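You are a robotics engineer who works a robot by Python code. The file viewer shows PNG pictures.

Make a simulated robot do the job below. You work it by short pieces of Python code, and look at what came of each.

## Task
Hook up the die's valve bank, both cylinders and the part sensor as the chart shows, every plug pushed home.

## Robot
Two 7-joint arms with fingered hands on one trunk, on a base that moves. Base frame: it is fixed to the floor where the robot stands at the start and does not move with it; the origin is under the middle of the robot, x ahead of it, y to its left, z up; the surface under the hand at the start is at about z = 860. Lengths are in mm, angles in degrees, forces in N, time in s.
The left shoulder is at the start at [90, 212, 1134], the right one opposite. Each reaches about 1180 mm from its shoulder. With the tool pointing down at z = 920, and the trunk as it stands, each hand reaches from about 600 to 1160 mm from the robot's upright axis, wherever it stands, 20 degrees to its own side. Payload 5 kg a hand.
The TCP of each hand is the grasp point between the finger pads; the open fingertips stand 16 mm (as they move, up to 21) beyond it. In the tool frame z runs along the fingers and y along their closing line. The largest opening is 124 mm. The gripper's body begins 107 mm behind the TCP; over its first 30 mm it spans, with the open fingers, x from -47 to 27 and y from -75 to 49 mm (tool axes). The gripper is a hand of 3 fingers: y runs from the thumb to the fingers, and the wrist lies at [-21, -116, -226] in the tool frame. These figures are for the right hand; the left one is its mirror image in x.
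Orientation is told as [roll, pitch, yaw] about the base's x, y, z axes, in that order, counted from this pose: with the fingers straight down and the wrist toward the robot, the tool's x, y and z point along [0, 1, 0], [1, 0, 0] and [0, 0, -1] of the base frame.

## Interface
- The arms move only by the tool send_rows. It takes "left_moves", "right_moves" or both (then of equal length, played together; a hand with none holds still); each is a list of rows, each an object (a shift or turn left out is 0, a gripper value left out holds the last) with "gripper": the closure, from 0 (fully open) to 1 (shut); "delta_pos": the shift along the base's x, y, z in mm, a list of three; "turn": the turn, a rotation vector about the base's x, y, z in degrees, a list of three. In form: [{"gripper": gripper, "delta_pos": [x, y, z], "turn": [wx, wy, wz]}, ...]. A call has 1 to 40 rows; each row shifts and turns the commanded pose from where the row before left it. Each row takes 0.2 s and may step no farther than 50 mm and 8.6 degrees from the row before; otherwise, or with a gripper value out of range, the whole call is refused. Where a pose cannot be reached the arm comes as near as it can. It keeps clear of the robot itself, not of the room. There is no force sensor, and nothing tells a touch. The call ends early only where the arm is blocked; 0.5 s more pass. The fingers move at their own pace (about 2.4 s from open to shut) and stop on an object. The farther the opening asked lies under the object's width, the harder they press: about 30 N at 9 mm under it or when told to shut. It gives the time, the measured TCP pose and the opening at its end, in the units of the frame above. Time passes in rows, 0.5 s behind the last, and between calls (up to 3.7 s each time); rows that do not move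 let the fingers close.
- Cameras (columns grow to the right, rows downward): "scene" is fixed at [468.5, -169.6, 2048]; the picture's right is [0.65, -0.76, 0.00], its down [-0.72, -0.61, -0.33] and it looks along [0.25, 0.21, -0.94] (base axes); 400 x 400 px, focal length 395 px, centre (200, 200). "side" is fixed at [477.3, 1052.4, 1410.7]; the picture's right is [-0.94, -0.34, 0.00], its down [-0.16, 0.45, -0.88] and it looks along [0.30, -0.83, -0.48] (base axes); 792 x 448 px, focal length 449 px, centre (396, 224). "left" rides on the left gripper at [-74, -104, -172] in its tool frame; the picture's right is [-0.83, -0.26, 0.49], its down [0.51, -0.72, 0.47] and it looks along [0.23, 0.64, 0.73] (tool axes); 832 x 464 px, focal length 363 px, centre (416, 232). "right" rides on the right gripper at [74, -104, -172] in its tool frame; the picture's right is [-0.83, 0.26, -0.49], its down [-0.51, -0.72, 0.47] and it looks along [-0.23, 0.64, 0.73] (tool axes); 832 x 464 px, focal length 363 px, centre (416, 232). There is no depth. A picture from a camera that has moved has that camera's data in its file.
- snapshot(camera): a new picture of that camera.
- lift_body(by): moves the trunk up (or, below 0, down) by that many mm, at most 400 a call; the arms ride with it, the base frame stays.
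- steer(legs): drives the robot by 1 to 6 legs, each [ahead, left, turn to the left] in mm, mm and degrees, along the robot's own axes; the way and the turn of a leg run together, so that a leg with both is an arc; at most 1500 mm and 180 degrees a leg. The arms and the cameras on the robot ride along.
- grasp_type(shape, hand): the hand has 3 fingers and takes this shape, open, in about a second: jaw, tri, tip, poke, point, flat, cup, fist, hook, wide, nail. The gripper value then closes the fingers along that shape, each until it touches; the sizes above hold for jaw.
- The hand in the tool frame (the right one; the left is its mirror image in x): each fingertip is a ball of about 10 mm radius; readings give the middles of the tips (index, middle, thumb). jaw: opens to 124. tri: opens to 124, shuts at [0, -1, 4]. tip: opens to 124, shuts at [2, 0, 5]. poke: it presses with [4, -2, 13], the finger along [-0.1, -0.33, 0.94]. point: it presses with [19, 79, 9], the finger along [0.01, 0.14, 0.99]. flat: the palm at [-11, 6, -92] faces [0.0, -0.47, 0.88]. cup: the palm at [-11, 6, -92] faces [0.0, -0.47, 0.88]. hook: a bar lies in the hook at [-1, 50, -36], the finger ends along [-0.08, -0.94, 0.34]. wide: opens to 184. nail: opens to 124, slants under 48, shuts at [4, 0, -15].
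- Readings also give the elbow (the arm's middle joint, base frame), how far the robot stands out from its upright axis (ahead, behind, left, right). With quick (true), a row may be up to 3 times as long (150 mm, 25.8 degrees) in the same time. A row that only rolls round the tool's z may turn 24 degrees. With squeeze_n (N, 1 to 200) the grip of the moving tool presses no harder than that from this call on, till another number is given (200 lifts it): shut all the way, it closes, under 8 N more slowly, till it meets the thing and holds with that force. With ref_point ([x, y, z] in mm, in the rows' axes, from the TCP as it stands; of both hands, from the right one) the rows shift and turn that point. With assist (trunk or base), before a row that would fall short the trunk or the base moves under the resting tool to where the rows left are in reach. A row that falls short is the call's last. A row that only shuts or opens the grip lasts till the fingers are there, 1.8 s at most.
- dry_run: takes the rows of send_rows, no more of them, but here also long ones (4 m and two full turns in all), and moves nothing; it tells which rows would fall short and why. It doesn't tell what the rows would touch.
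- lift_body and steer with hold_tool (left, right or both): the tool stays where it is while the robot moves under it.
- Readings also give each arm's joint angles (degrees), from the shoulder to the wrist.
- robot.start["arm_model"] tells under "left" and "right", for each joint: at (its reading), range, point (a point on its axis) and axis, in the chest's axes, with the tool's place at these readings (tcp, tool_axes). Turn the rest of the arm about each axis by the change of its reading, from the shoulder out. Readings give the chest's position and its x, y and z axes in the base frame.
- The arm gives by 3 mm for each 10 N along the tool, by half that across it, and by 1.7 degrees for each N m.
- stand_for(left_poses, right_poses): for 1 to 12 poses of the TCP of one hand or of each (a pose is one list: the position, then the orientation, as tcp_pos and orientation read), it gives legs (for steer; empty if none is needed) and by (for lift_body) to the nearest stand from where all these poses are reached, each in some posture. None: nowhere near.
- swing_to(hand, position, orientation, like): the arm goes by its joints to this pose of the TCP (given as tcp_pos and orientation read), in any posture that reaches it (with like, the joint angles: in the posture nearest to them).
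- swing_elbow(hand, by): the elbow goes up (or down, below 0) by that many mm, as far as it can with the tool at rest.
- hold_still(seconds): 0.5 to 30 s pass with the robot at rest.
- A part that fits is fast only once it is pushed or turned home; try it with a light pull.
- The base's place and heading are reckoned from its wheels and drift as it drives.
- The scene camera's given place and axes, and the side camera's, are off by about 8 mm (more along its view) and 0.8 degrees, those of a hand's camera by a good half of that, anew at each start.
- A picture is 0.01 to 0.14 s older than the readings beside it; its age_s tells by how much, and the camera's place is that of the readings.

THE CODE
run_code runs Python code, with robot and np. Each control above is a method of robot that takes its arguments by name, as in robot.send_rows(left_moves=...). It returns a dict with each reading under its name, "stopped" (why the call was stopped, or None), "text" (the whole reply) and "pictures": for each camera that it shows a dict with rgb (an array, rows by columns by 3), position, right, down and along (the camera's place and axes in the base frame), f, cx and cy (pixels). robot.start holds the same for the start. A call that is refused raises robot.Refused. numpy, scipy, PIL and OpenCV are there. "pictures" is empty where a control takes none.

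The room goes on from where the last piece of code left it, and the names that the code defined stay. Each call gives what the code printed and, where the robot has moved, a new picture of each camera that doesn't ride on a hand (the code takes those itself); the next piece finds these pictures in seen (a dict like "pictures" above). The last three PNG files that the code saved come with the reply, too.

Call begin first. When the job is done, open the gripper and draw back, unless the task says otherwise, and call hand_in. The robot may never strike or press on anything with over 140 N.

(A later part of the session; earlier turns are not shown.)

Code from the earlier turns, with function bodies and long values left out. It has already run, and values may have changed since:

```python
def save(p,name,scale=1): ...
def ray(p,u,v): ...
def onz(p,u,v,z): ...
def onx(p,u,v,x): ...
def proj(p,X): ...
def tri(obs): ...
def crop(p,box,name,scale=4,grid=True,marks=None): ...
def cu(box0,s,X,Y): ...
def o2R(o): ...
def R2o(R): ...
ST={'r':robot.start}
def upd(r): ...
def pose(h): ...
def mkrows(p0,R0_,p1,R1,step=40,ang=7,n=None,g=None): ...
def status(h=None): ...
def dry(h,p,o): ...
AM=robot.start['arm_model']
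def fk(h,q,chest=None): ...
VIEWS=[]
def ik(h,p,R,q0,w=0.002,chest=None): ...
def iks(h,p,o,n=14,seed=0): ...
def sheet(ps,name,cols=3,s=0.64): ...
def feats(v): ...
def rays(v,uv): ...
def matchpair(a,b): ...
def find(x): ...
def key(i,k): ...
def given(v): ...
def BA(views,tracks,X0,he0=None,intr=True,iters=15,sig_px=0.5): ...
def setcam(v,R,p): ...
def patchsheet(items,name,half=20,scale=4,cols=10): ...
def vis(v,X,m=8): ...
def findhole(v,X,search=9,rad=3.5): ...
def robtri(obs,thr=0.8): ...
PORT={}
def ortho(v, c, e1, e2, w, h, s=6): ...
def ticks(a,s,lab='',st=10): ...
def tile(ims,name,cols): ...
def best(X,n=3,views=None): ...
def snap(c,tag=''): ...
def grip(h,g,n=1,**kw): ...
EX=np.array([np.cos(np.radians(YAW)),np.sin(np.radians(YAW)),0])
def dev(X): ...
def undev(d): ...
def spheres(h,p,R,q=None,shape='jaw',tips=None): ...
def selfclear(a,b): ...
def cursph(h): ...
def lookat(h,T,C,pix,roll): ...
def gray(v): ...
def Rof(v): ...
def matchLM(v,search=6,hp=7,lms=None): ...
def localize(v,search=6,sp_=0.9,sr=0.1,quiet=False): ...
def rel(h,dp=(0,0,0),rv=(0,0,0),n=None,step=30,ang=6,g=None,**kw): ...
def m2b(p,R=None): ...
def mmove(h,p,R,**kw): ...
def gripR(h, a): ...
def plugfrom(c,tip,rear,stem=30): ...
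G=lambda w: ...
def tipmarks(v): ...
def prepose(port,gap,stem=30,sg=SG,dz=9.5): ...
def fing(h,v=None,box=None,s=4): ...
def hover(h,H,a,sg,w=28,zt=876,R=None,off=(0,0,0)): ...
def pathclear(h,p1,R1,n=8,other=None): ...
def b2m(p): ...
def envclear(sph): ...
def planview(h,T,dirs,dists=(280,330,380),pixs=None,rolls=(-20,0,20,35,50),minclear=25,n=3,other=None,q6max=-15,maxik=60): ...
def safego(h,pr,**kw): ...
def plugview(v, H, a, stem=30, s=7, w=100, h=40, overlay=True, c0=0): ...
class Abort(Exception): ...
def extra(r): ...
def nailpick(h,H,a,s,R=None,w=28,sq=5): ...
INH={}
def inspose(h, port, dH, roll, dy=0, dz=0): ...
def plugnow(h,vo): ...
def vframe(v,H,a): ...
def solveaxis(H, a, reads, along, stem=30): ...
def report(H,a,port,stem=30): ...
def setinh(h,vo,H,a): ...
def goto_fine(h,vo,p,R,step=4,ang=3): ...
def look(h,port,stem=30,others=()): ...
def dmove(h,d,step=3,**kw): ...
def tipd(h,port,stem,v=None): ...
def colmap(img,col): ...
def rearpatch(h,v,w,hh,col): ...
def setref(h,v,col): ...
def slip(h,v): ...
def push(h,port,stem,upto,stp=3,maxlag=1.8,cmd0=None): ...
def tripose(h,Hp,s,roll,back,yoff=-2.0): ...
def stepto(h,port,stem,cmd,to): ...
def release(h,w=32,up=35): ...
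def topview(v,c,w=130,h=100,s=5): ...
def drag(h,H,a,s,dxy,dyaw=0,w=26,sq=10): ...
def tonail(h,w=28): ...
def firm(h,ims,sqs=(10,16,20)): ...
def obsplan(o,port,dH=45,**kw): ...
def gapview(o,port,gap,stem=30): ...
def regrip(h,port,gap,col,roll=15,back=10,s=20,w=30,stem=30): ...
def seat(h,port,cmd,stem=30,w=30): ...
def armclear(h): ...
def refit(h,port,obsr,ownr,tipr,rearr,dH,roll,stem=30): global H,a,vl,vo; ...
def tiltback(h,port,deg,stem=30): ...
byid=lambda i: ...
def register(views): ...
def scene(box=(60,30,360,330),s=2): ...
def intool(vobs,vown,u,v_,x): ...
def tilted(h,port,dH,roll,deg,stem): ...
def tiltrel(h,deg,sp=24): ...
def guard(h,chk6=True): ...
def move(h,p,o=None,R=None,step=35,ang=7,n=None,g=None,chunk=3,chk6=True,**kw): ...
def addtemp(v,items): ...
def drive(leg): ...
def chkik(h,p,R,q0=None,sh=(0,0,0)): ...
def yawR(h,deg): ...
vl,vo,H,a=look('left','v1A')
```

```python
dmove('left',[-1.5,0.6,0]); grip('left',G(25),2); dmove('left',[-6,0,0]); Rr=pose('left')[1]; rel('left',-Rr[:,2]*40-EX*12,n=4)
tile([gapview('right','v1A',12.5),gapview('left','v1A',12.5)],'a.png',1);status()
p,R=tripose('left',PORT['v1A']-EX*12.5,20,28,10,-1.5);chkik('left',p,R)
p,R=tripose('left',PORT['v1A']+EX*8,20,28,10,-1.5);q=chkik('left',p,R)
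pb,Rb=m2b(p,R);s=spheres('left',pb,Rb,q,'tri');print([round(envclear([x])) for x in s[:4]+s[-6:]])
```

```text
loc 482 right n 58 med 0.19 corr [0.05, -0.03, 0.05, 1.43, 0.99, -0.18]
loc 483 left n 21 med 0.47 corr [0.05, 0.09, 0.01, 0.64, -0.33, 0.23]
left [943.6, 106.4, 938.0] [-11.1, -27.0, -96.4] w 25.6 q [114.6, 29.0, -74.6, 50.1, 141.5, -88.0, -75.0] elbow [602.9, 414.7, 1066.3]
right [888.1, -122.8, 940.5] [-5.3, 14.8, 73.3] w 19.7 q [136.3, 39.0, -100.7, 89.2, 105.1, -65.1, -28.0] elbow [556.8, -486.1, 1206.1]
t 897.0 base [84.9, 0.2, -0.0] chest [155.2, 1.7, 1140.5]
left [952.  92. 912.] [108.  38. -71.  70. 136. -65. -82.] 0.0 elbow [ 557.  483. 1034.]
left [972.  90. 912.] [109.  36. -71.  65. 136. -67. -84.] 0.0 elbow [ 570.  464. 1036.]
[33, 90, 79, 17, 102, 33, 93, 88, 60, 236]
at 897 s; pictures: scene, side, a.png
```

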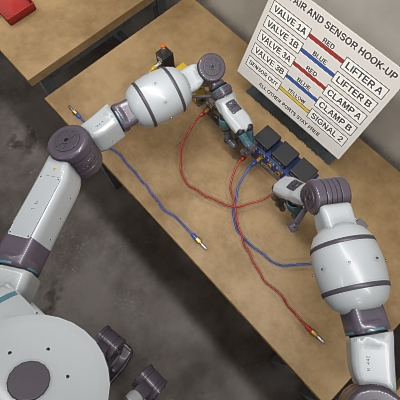

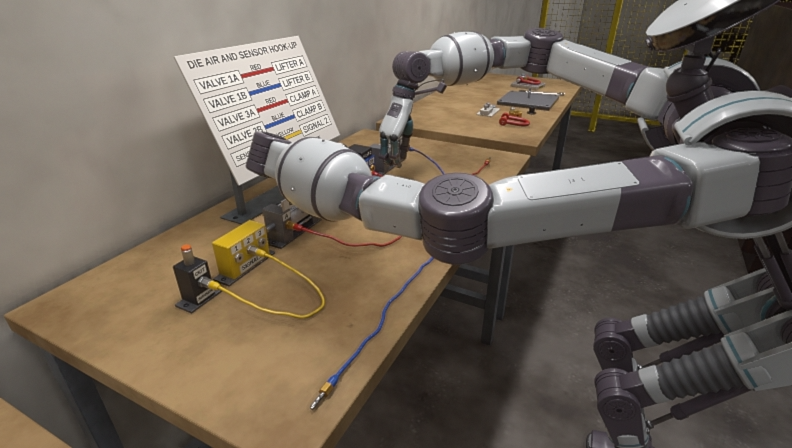

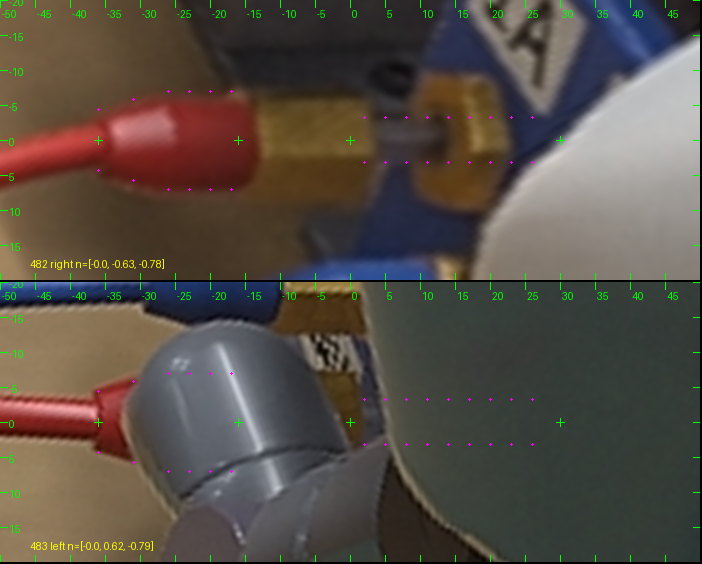

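```python
upd(robot.swing_elbow(hand='left',by=35));status('left')
ims=regrip('left','v1A',12.5,'red',roll=28,w=24)
ims.append(gapview('right','v1A',12.5))
tile(ims,'a.png',1);status();crop(VIEWS[-1],(440,20,620,170),'b.png',5,False)
```

```text
left [944.5, 103.8, 940.1] [-11.0, -27.2, -96.5] w 25.7 q [120.8, 29.6, -89.7, 50.0, 153.7, -85.0, -79.9] elbow [603.8, 418.4, 1102.7]
t 897.9 base [84.9, 0.2, -0.0] chest [156.0, 1.9, 1139.3]
loc 487 left n 0 med 0 corr [0.0, 0.0, 0.0, 0.0, 0.0, 0.0]
tip rel. port (d,left,up) [17.94, 0.48, 1.54] yaw 0.3 pitch-up 0.3
loc 488 left n 0 med 0 corr [0.0, 0.0, 0.0, 0.0, 0.0, 0.0]
tip rel. port (d,left,up) [18.29, 1.64, 0.51] yaw 0.3 pitch-up 0.3
13.5 [[-12.5, 16.6, 3.9], [13.3, 16.3, 3.7], [-0.1, -15.7, 3.0]]
loc 489 right n 51 med 0.19 corr [0.04, -0.01, 0.02, 0.73, 1.01, -1.06]
left [953.4, 93.2, 912.8] [10.3, -28.1, -97.2] w 13.5 q [109.5, 38.5, -73.9, 69.2, 138.3, -63.6, -83.8] elbow [557.7, 482.6, 1047.0]
right [890.1, -122.2, 940.9] [-5.3, 14.8, 73.3] w 19.7 q [135.7, 39.0, -101.0, 89.1, 104.9, -64.7, -28.1] elbow [561.3, -481.0, 1206.7]
t 908.7 base [84.9, 0.3, -0.0] chest [154.3, 3.2, 1146.8]
at 909 s; pictures: scene, side, a.png, b.png
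```

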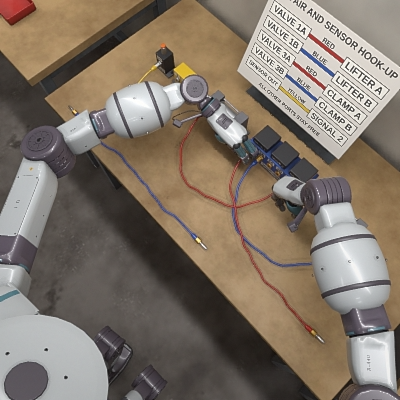

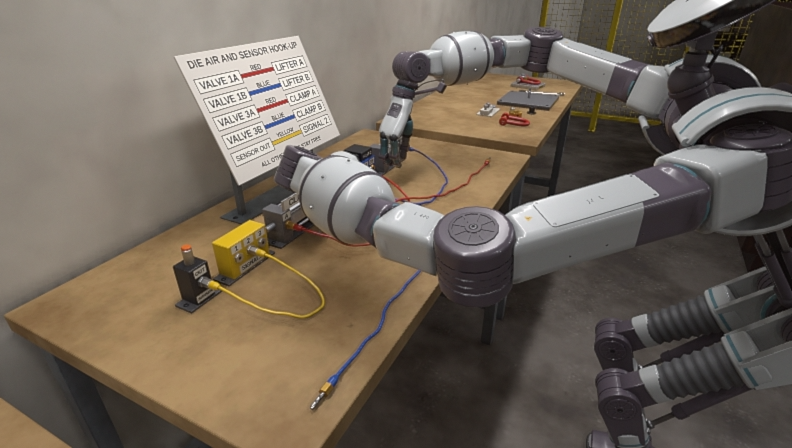

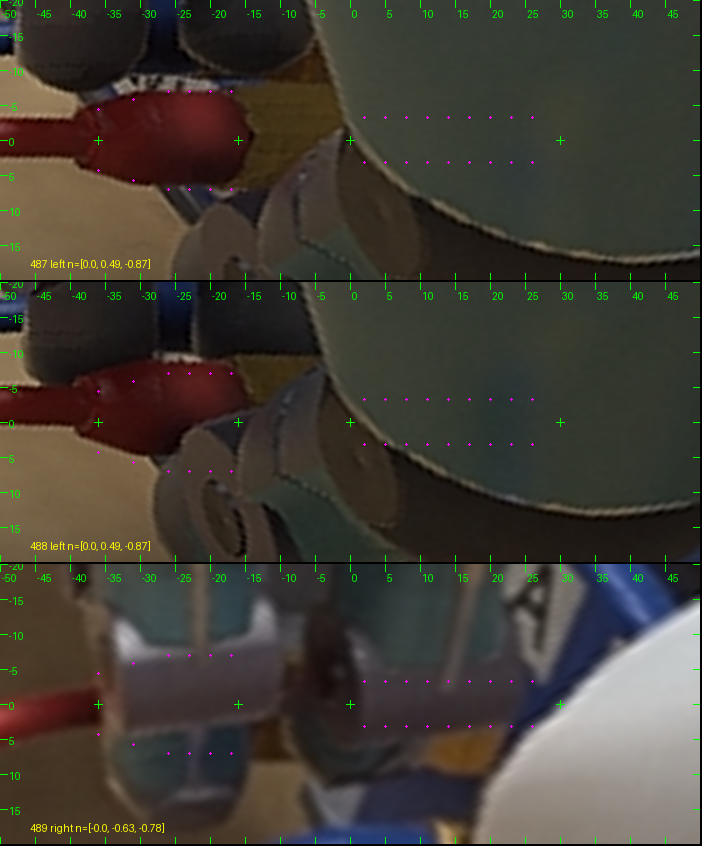

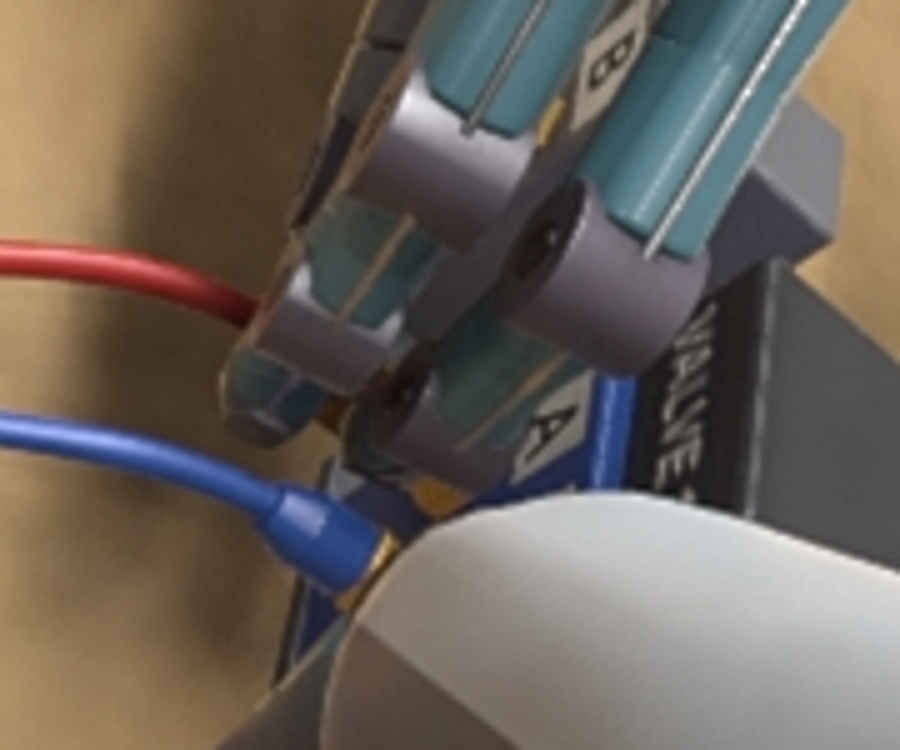

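```python
r=grip('left',1,3,squeeze_n=30);upd(robot.hold_still(seconds=1));print(ST['r']['left_gripper_width'],ST['r']['left_fingertips'])
vl,vo,H,a=look('left','v1A');save(vo,'b.png')
```

```text
13.1 [[-12.8, 15.7, 4.2], [13.3, 16.3, 3.7], [-0.1, -15.7, 3.0]]
loc 490 right n 50 med 0.19 corr [0.03, -0.01, 0.02, 0.75, 1.0, -1.01]
loc 491 left n 0 med 0 corr [0.0, 0.0, 0.0, 0.0, 0.0, 0.0]
tip rel. port (d,left,up) [18.44, 1.6, 0.56] yaw 0.3 pitch-up 0.3
w 13.1
at 910 s; pictures: scene, side, a.png, b.png
```

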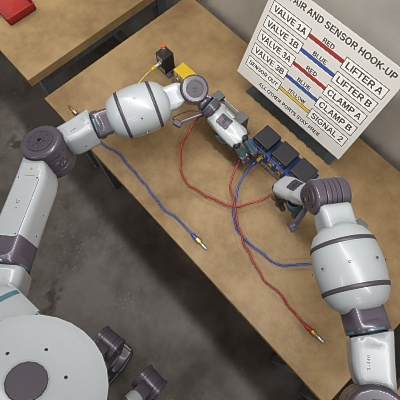

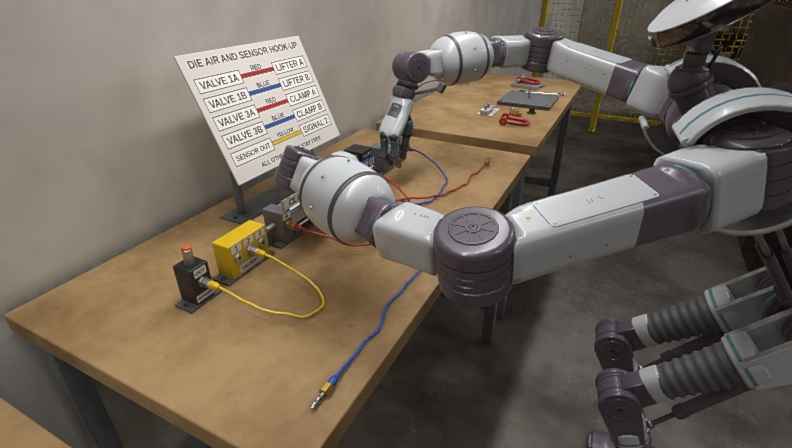

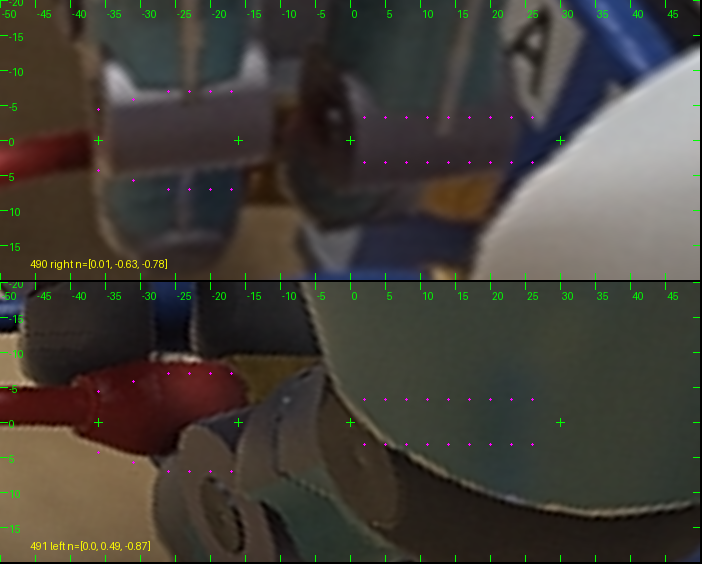

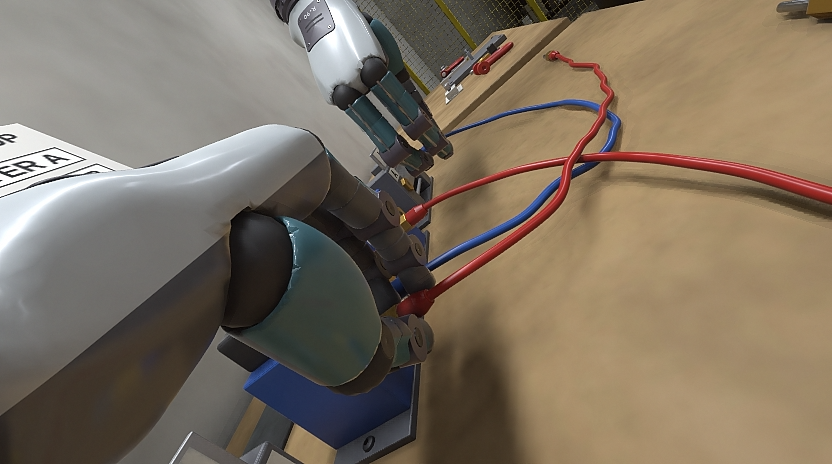

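```python
setref('left',vo,'red')
cmd=push('left','v1A',30,37.5,stp=2,maxlag=8)
vl,vo,H,a=look('left','v1A');crop(vl,(440,20,620,170),'b.png',5,False)
```

```text
cmd 20.4 hand [17.9, 1.5, 1.2] slip [-0.6, -0.1] plug 17.3 w 13.1
cmd 22.4 hand [18.9, 1.4, 1.2] slip [-1.0, -0.1] plug 17.9 w 13.1
cmd 24.4 hand [19.8, 1.7, 1.4] slip [-1.1, 0.0] plug 18.7 w 13.1
cmd 26.4 hand [21.0, 1.1, 0.9] slip [-1.5, 0.1] plug 19.5 w 13.2
cmd 28.4 hand [22.3, 0.9, 0.5] slip [-1.5, 0.1] plug 20.8 w 13.3
cmd 30.4 hand [23.5, 1.0, 0.3] slip [-2.9, -0.1] plug 20.6 w 13.2
loc 499 right n 53 med 0.23 corr [0.04, -0.01, 0.02, 0.39, 0.4, -1.59]
loc 500 left n 0 med 0 corr [0.0, 0.0, 0.0, 0.0, 0.0, 0.0]
tip rel. port (d,left,up) [23.49, 0.98, 0.33] yaw -0.3 pitch-up 0.2
w 13.2
at 914 s; pictures: scene, side, a.png, b.png
```

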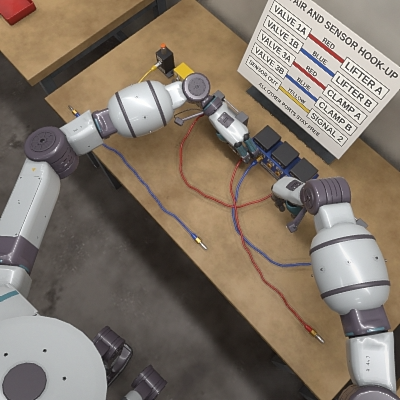

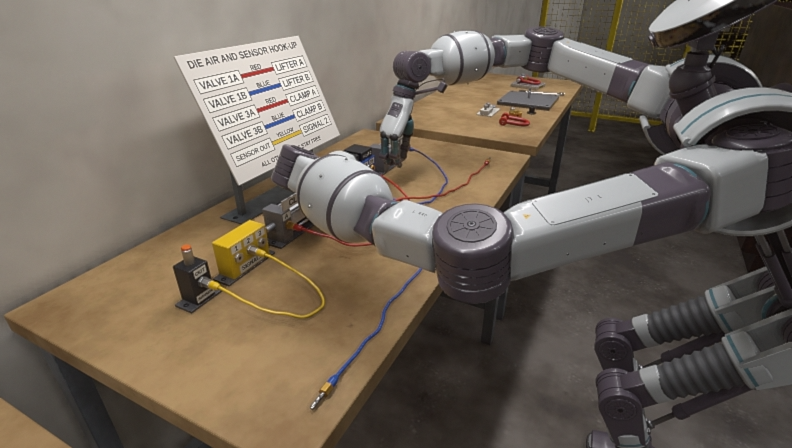

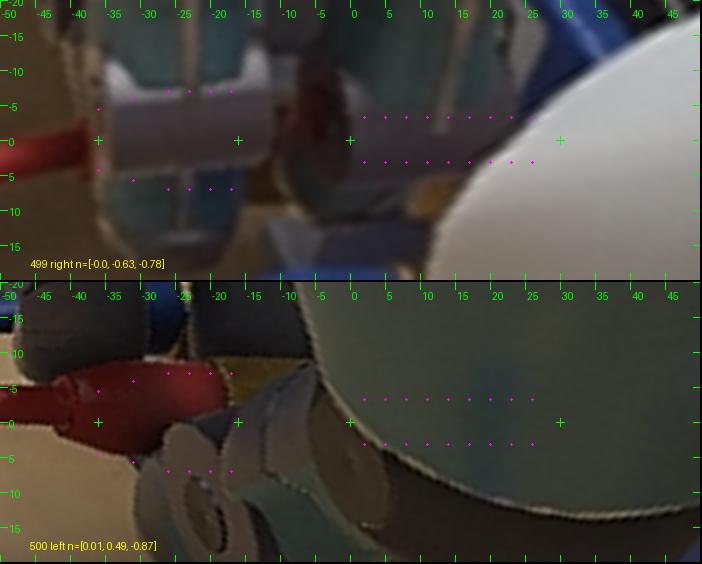

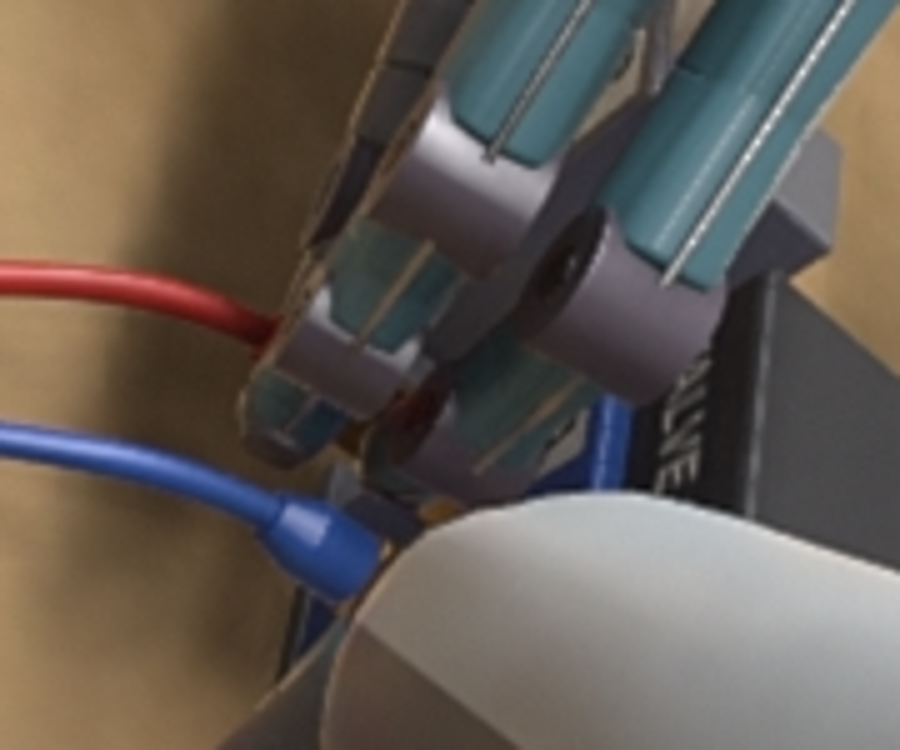

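```python
cmd=stepto('left','v1A',30,cmd,23.5)
last=None
for v in VIEWS[:495]:
    t=v.get('tips')
    if t is None: continue
    t=np.array(t)
    if t[0,2]>0 and t[1,2]>0 and t[0,1]<18 and 905<v['tcp'][2]<922:
        k=(v['cam'],tuple(t[0].round(0)))
        if k!=last: print(v['id'],v['cam'],t.tolist(),v['tcp'].round(1).tolist(),R2o(v['R']).round().tolist())
        last=k
```

```text
cmd 23.5 hand [22.7, 0.7, 0.4] slip [-1.5, -0.1] plug 21.2 w 13.1
33 right [[12.4, 12.3, 4.2], [-12.2, 11.9, 4.9], [-0.1, -17.5, 2.6]] [855.0, -389.2, 915.5] [0.0, 0.0, -7.0]
34 right [[12.2, 3.4, 5.2], [-12.1, 4.1, 4.0], [-0.1, -6.0, 2.3]] [862.5, -288.6, 919.4] [-0.0, 0.0, 83.0]
111 right [[12.0, 13.9, 4.3], [-11.9, 15.2, 3.9], [-0.6, -16.9, 2.3]] [903.5, -291.8, 913.1] [-11.0, -15.0, 83.0]
113 right [[12.6, 12.8, 5.2], [-12.0, 14.2, 4.7], [-0.6, -16.9, 2.3]] [903.7, -291.5, 913.1] [-10.0, -15.0, 83.0]
128 right [[11.7, 12.0, 4.5], [-12.8, 12.9, 3.7], [-0.7, -17.4, 3.2]] [915.6, -292.6, 914.3] [-10.0, -15.0, 83.0]
129 right [[12.2, 10.8, 4.5], [-14.1, 12.5, 4.1], [-0.7, -17.4, 3.2]] [913.2, -293.2, 914.8] [-11.0, -15.0, 82.0]
130 right [[11.6, 12.1, 4.5], [-12.7, 13.8, 3.7], [1.2, -16.6, 3.0]] [916.1, -292.1, 914.2] [-10.0, -15.0, 83.0]
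171 left [[-13.7, 12.1, 4.2], [11.4, 14.5, 4.3], [-0.7, -15.3, 4.4]] [946.0, 54.0, 912.9] [10.0, -15.0, -97.0]
173 left [[-11.8, 12.4, 4.8], [13.0, 12.9, 4.3], [-0.7, -15.3, 4.4]] [945.7, 53.8, 913.3] [10.0, -15.0, -97.0]
174 left [[-13.7, 12.3, 4.6], [13.0, 12.9, 4.3], [-0.7, -15.3, 4.4]] [948.2, 53.3, 914.2] [10.0, -15.0, -97.0]
183 left [[-13.4, 10.3, 3.9], [12.4, 14.2, 3.4], [0.8, -16.1, 3.2]] [957.8, 53.7, 912.3] [10.0, -15.0, -97.0]
184 left [[-13.0, 12.4, 4.5], [11.0, 12.8, 4.6], [-1.2, -15.5, 4.0]] [960.2, 51.8, 913.4] [10.0, -15.0, -97.0]
237 left [[-11.6, 12.4, 3.4], [12.5, 14.4, 4.1], [-0.2, -17.1, 3.4]] [976.8, 288.7, 914.6] [10.0, -15.0, -97.0]
317 left [[-12.0, 11.4, 5.2], [12.7, 13.0, 4.4], [0.3, -17.1, 2.9]] [1020.4, 534.4, 913.0] [10.0, -15.0, -97.0]
319 left [[-12.9, 10.9, 4.0], [12.7, 13.0, 4.4], [-0.9, -17.1, 3.2]] [1021.2, 534.5, 912.1] [10.0, -15.0, -97.0]
321 left [[-14.2, 11.1, 4.5], [12.7, 13.0, 4.4], [-0.9, -17.1, 3.2]] [1022.6, 532.8, 912.7] [10.0, -15.0, -97.0]
322 left [[-12.3, 10.5, 5.0], [12.7, 13.0, 4.4], [-1.8, -16.0, 3.0]] [1022.8, 532.9, 912.7] [10.0, -15.0, -97.0]
323 left [[-11.9, 12.1, 5.6], [12.7, 13.0, 4.4], [-1.8, -16.0, 3.0]] [1022.7, 532.9, 912.4] [10.0, -15.0, -98.0]
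324 left [[-10.3, 12.3, 4.6], [12.7, 13.0, 4.4], [-0.9, -16.2, 3.3]] [1021.0, 534.4, 914.3] [11.0, -15.0, -97.0]
373 right [[12.0, 9.7, 5.0], [-12.1, 14.9, 4.7], [-0.7, -19.4, 2.5]] [1005.7, 411.5, 913.5] [-10.0, -15.0, 83.0]
377 right [[12.9, 10.1, 5.4], [-12.8, 11.9, 3.8], [0.9, -17.7, 3.4]] [1006.4, 413.2, 914.2] [-10.0, -15.0, 83.0]
379 right [[11.7, 11.0, 4.7], [-12.8, 11.9, 3.8], [0.9, -17.7, 3.4]] [1005.0, 412.9, 915.2] [-10.0, -15.0, 83.0]
424 right [[12.1, 10.1, 4.8], [-10.6, 12.2, 5.4], [-0.6, -17.9, 3.8]] [934.1, -53.8, 915.3] [-10.0, -15.0, 83.0]
427 right [[11.7, 10.0, 4.2], [-10.6, 12.2, 5.4], [-0.6, -17.9, 3.8]] [933.9, -53.3, 913.4] [-10.0, -15.0, 83.0]
428 right [[12.2, 10.2, 5.4], [-10.6, 12.2, 5.4], [0.6, -18.1, 4.2]] [933.8, -53.7, 914.8] [-10.0, -15.0, 83.0]
429 right [[12.8, 10.2, 5.1], [-10.6, 12.2, 5.4], [0.6, -18.1, 4.2]] [936.7, -53.1, 915.2] [-10.0, -15.0, 83.0]
430 right [[13.7, 9.9, 4.5], [-10.3, 12.1, 5.0], [1.8, -16.9, 3.5]] [937.4, -53.1, 914.3] [-10.0, -15.0, 83.0]
432 right [[12.6, 10.9, 5.1], [-10.3, 12.1, 5.0], [2.1, -16.7, 3.9]] [941.6, -54.1, 916.1] [-10.0, -15.0, 83.0]
438 right [[13.6, 10.5, 4.6], [-10.3, 12.1, 5.0], [2.1, -16.7, 3.9]] [948.9, -55.3, 915.1] [-10.0, -15.0, 83.0]
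440 right [[13.1, 10.9, 5.2], [-9.5, 12.1, 5.3], [2.5, -17.3, 4.2]] [947.0, -56.8, 914.5] [-10.0, -15.0, 83.0]
488 left [[-12.5, 16.6, 3.9], [13.3, 16.3, 3.7], [-0.1, -15.7, 3.0]] [953.4, 93.2, 912.8] [10.0, -28.0, -97.0]
491 left [[-12.8, 15.7, 4.2], [13.3, 16.3, 3.7], [-0.1, -15.7, 3.0]] [953.5, 93.1, 912.9] [10.0, -28.0, -97.0]
at 915 s; pictures: scene, side
```

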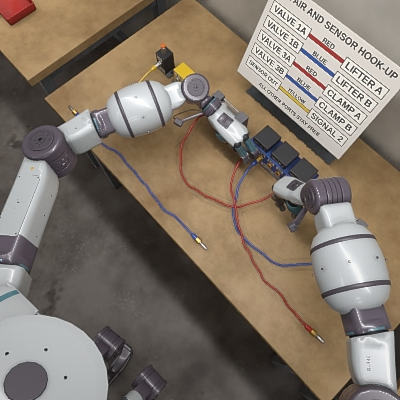

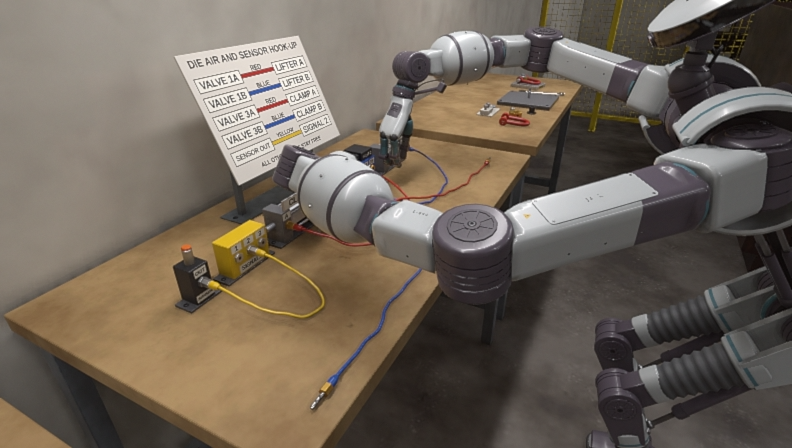

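```python
grip('left',G(28),2)
dmove('left',[-5,-0.7,-0.3])
vo=localize(snap('left'));H,a=plugnow('left',vo);report(H,a,'v1A');i0=plugview(vo,H,a)[0]
r=grip('left',1,3,squeeze_n=38);upd(robot.hold_still(seconds=1));print(ST['r']['left_gripper_width'],ST['r']['left_fingertips'])
vo=localize(snap('left'));H,a=plugnow('left',vo);report(H,a,'v1A');i1=plugview(vo,H,a)[0]
tile([i0,i1,gapview('right','v1A',9.3)],'a.png',1)
```

```text
loc 502 left n 0 med 0 corr [0.0, 0.0, 0.0, 0.0, 0.0, 0.0]
tip rel. port (d,left,up) [18.01, -0.28, 0.28] yaw 0.2 pitch-up 0.3
7.9 [[-12.2, 13.4, 5.3], [13.8, 14.9, 4.6], [0.8, -15.7, 3.7]]
loc 503 left n 0 med 0 corr [0.0, 0.0, 0.0, 0.0, 0.0, 0.0]
tip rel. port (d,left,up) [16.94, 0.49, -0.58] yaw -0.0 pitch-up 0.3
loc 504 right n 52 med 0.2 corr [0.01, -0.03, 0.08, 0.59, 0.38, -0.4]
at 920 s; pictures: scene, side, a.png
```

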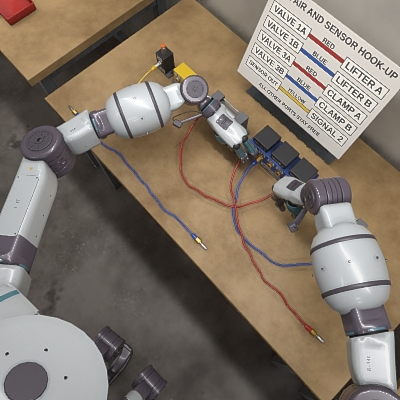

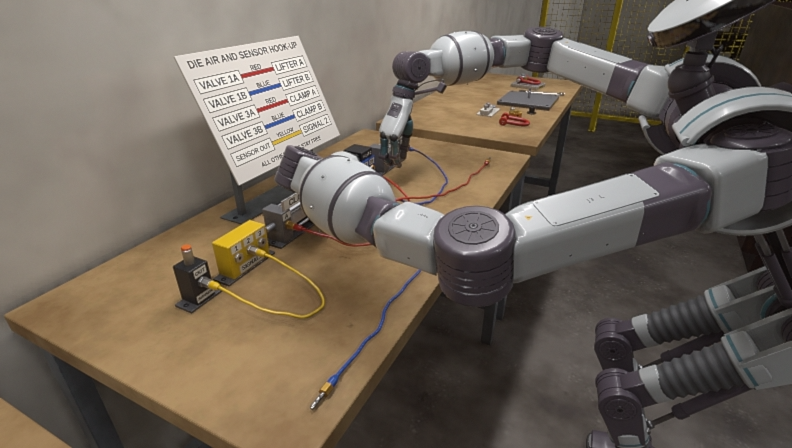

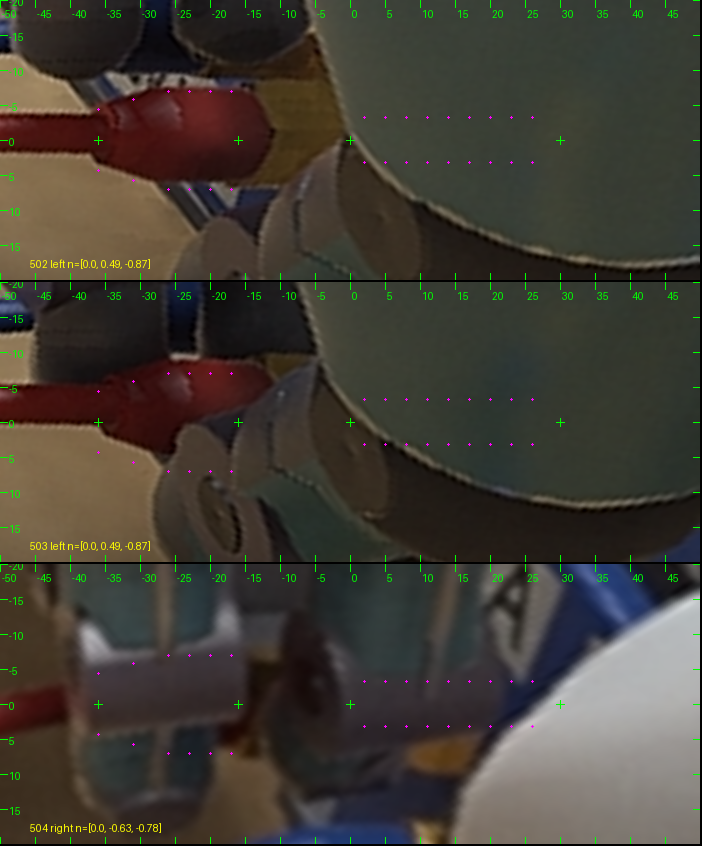

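```python
Ht,at=INH['left'];INH['left']=(Ht+at*3.0,at)
vo=localize(snap('left'));setref('left',vo,'red')
cmd=push('left','v1A',30,38,stp=2,maxlag=9.5)
vl,vo,H,a=look('left','v1A');crop(vl,(440,20,620,170),'b.png',5,False)
```

```text
loc 505 left n 0 med 0 corr [0.0, 0.0, 0.0, 0.0, 0.0, 0.0]
cmd 21.9 hand [21.0, 0.2, -0.6] slip [-0.6, -0.1] plug 20.4 w 8.0
cmd 23.9 hand [21.2, 0.0, 0.8] slip [-0.9, -0.1] plug 20.3 w 8.0
cmd 25.9 hand [21.6, 0.0, 0.6] slip [-1.1, -0.5] plug 20.5 w 8.3
cmd 27.9 hand [22.1, -0.4, -0.4] slip [-1.4, -0.5] plug 20.7 w 8.3
cmd 29.9 hand [26.0, 0.2, -0.4] slip [-1.2, -0.5] plug 24.7 w 8.4
cmd 31.9 hand [27.6, -0.3, 0.1] slip [-1.2, -0.5] plug 26.3 w 8.3
cmd 33.9 hand [29.9, -0.5, -0.6] slip [-1.1, -0.4] plug 28.8 w 8.3
cmd 35.9 hand [32.3, -0.9, -0.4] slip [-1.2, -0.6] plug 31.1 w 8.3
cmd 37.9 hand [32.7, -0.6, -0.5] slip [-1.2, -0.6] plug 31.4 w 8.3
cmd 38.0 hand [32.8, -0.6, -0.5] slip [-1.2, -0.6] plug 31.5 w 8.3
loc 517 right n 51 med 0.21 corr [0.08, -0.02, -0.05, 1.06, -0.26, -0.73]
loc 518 left n 4 med 0.33 corr [0.0, 0.13, 0.02, 0.33, -0.52, -0.26]
tip rel. port (d,left,up) [32.77, -0.65, -0.5] yaw -0.4 pitch-up 0.2
w 8.3
at 926 s; pictures: scene, side, a.png, b.png
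```

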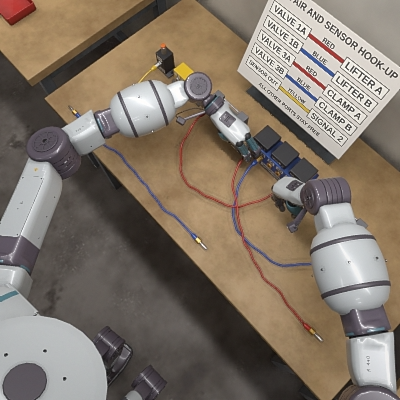

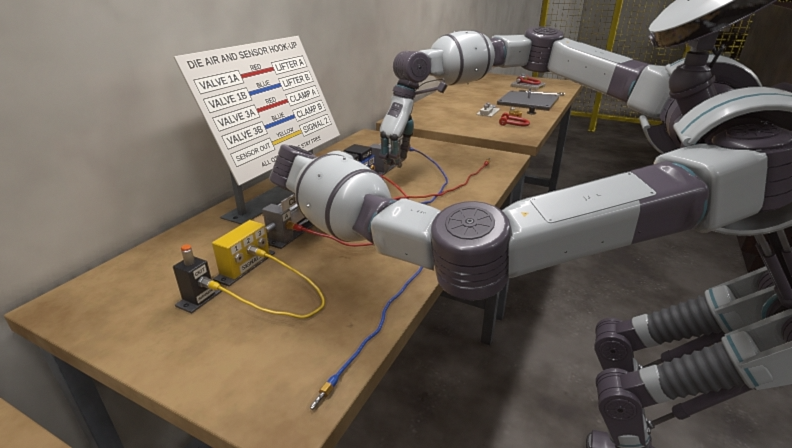

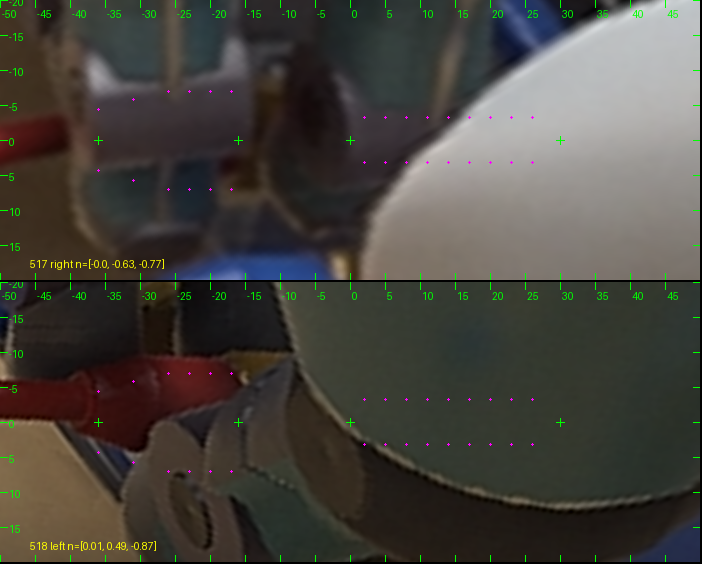

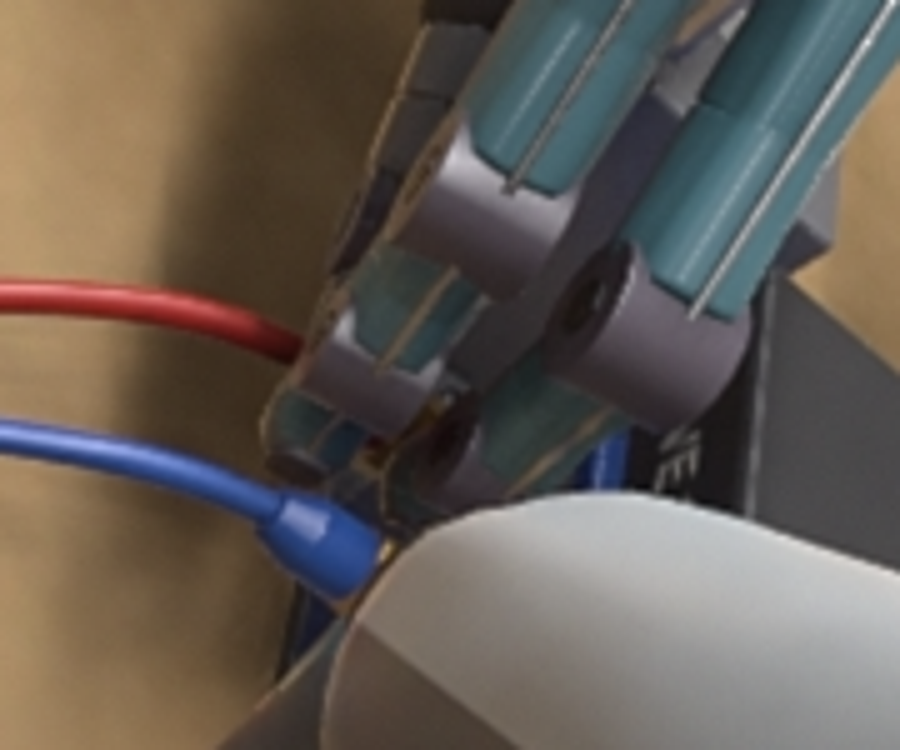

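```python
for to in (29,38,32.3): cmd=stepto('left','v1A',30,cmd,to)
release('left',26,42)
dmove('left',[-20,25,20],step=12)
rel('right',[-25,0,10],n=3)
tile([gapview('right','v1A',0),gapview('right','v1B',0),gapview('left','v1A',0)],'a.png',1);status()
```

```text
cmd 29.0 hand [31.7, -0.2, -0.7] slip [-0.2, -0.6] plug 31.4 w 8.2
cmd 38.0 hand [33.0, -0.2, -0.4] slip [-2.0, -0.6] plug 31.0 w 8.2
cmd 32.3 hand [32.5, -0.1, -0.3] slip [-1.0, -0.8] plug 31.5 w 8.2
loc 522 right n 53 med 0.18 corr [-0.01, -0.01, 0.08, 0.23, 0.4, -0.43]
loc 523 right n 53 med 0.19 corr [-0.01, -0.01, 0.08, 0.23, 0.4, -0.43]
loc 524 left n 23 med 0.21 corr [0.04, 0.0, -0.02, 1.06, -0.0, -0.51]
left [937.7, 139.0, 968.7] [10.3, -28.1, -97.3] w 26.6 q [112.3, 43.2, -72.5, 72.1, 139.3, -67.1, -81.0] elbow [536.2, 516.3, 1072.1]
right [864.9, -120.8, 949.8] [-5.4, 14.8, 73.2] w 19.7 q [136.6, 41.0, -100.5, 93.6, 104.0, -65.1, -25.3] elbow [548.0, -500.7, 1212.3]
t 935.4 base [84.9, 0.2, -0.0] chest [154.3, 2.6, 1146.1]
at 935 s; pictures: scene, side, a.png
```

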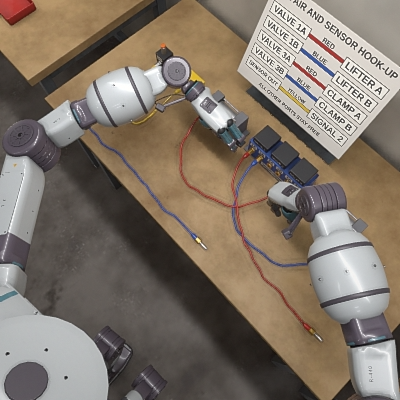

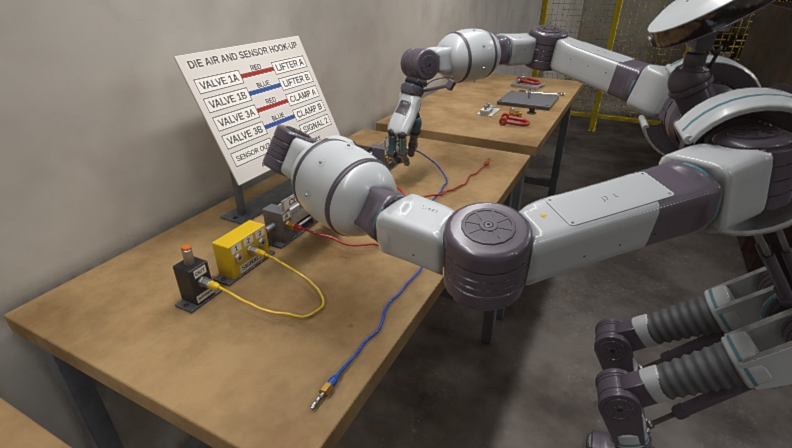

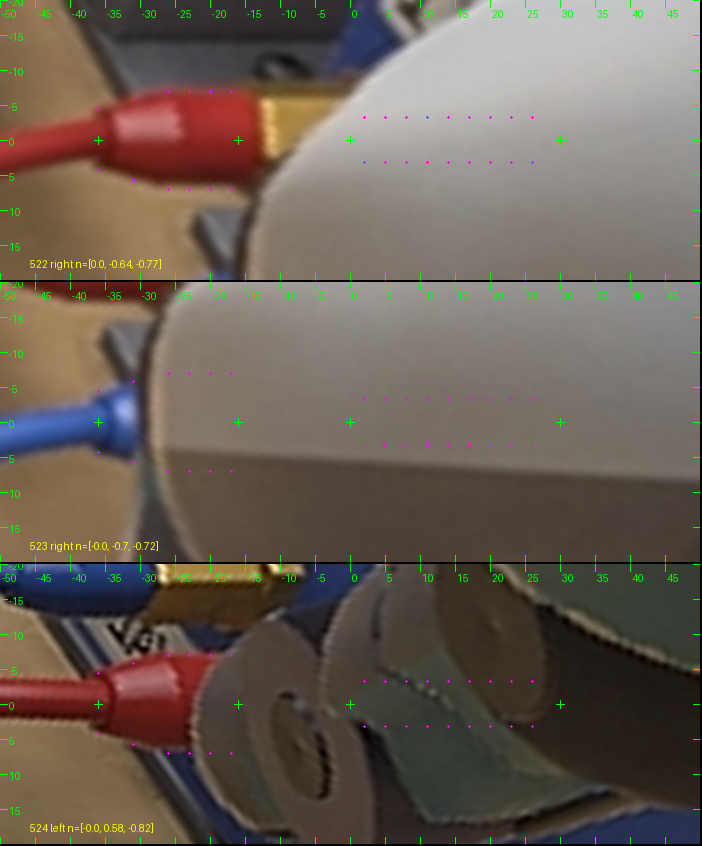

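```python
sc=seen['scene'];print(onz(sc,321,339,867),onz(sc,306,327,867))
move('left',[900,130,1030],[10,-20,-92])
move('right',[820,-250,1010],[0,0,60])
chkik('right',np.array([690,-400,855.]),gripR('right',[0.1,-1,0]))
chkik('right',np.array([700,-420,985.]),o2R([0,0,15]))
status()
```

```text
[ 686.5 -432.6  867. ] [ 685.4 -381.6  867. ]
right [ 691. -398.  854.] [ 127.   89. -101.  129.   61.  -55.   44.] 0.0 elbow [ 220. -687. 1130.]
right [ 701. -418.  984.] [137.  89. -93. 123.  83. -64.  22.] 0.0 elbow [ 215. -687. 1142.]
left [902.1, 131.2, 1030.4] [9.9, -19.9, -92.1] w 26.5 q [121.3, 47.9, -77.8, 84.6, 131.6, -61.2, -65.4] elbow [519.8, 545.7, 1125.4]
right [820.7, -250.2, 1010.2] [-0.4, 0.2, 60.5] w 19.8 q [135.9, 62.1, -93.4, 101.8, 110.5, -61.5, -23.4] elbow [420.9, -613.8, 1187.0]
t 939.4 base [85.0, 0.4, -0.0] chest [155.9, 2.4, 1144.6]
at 939 s; pictures: scene, side
```

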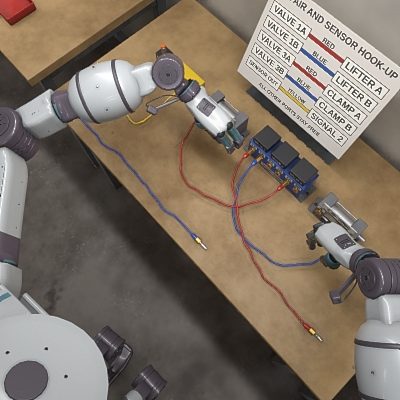

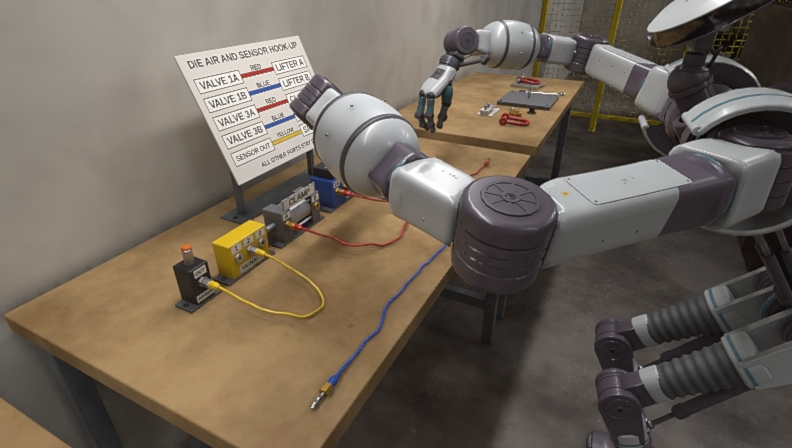

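```python
move('right',[700,-425,980],[0,0,8])
tonail('right')
v=localize(snap('right'));c=np.array([686,-400,867.]);tile([topview(v,c,120,80,7)],'a.png',1);save(v,'b.png');status('right')
```

```text
loc 525 right n 18 med 0.57 corr [-0.08, 0.03, 0.0, 0.21, 0.22, -0.42]
right [699.7, -426.5, 979.9] [0.2, 0.0, 7.7] w 29.2 q [140.6, 89.4, -96.1, 124.6, 78.2, -65.8, 30.5] elbow [212.4, -690.3, 1137.2]
t 946.8 base [84.9, 0.2, -0.0] chest [155.1, 1.8, 1139.5]
at 947 s; pictures: scene, side, a.png, b.png
```

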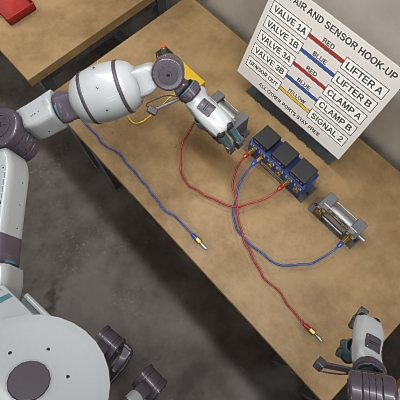

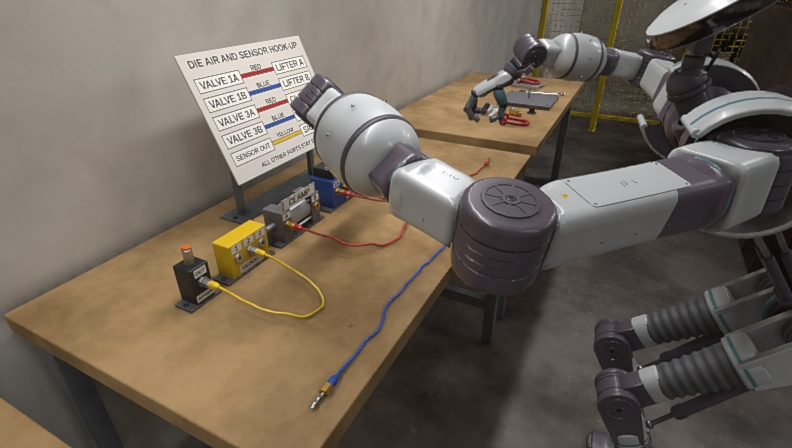

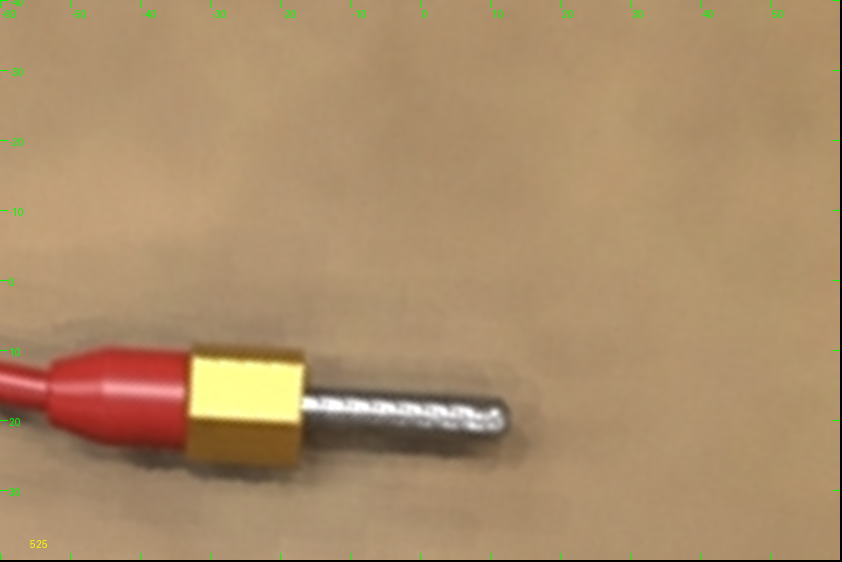

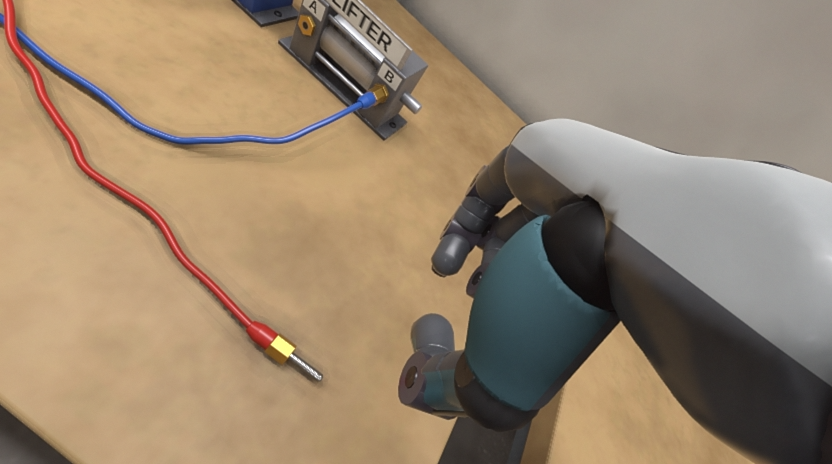

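```python
H,a=plugfrom(c,(12.7,19.6),(-53.2,15.2))
print(np.array(AM['right']['range']).round().tolist())
P=H-a*22;P[2]=854;chkik('right',P,gripR('right',a))
p,R=m2b(P,gripR('right',a));p0,R0_=pose('right');print(robot.dry_run(right_moves=mkrows(p0,R0_,p,R))['text'][:300])
```

```text
len 66.0 H [ 668.4 -382.7  867. ] dir -93.8
[[-66.0, 170.0], [-23.0, 147.0], [-147.0, 147.0], [2.0, 144.0], [-164.0, 164.0], [-115.0, 115.0], [-172.0, 172.0]]
right [ 671. -359.  853.] [ 130.   86. -104.  135.   52.  -64.   63.] 0.0 elbow [ 243. -684. 1127.]
every row is in reach
right fingertips at the last pose, as now bent (base frame): [[694.0, -357.0, 868.0], [665.0, -372.0, 910.0], [645.0, -354.0, 870.0]]
at 947 s; pictures: scene, side
```

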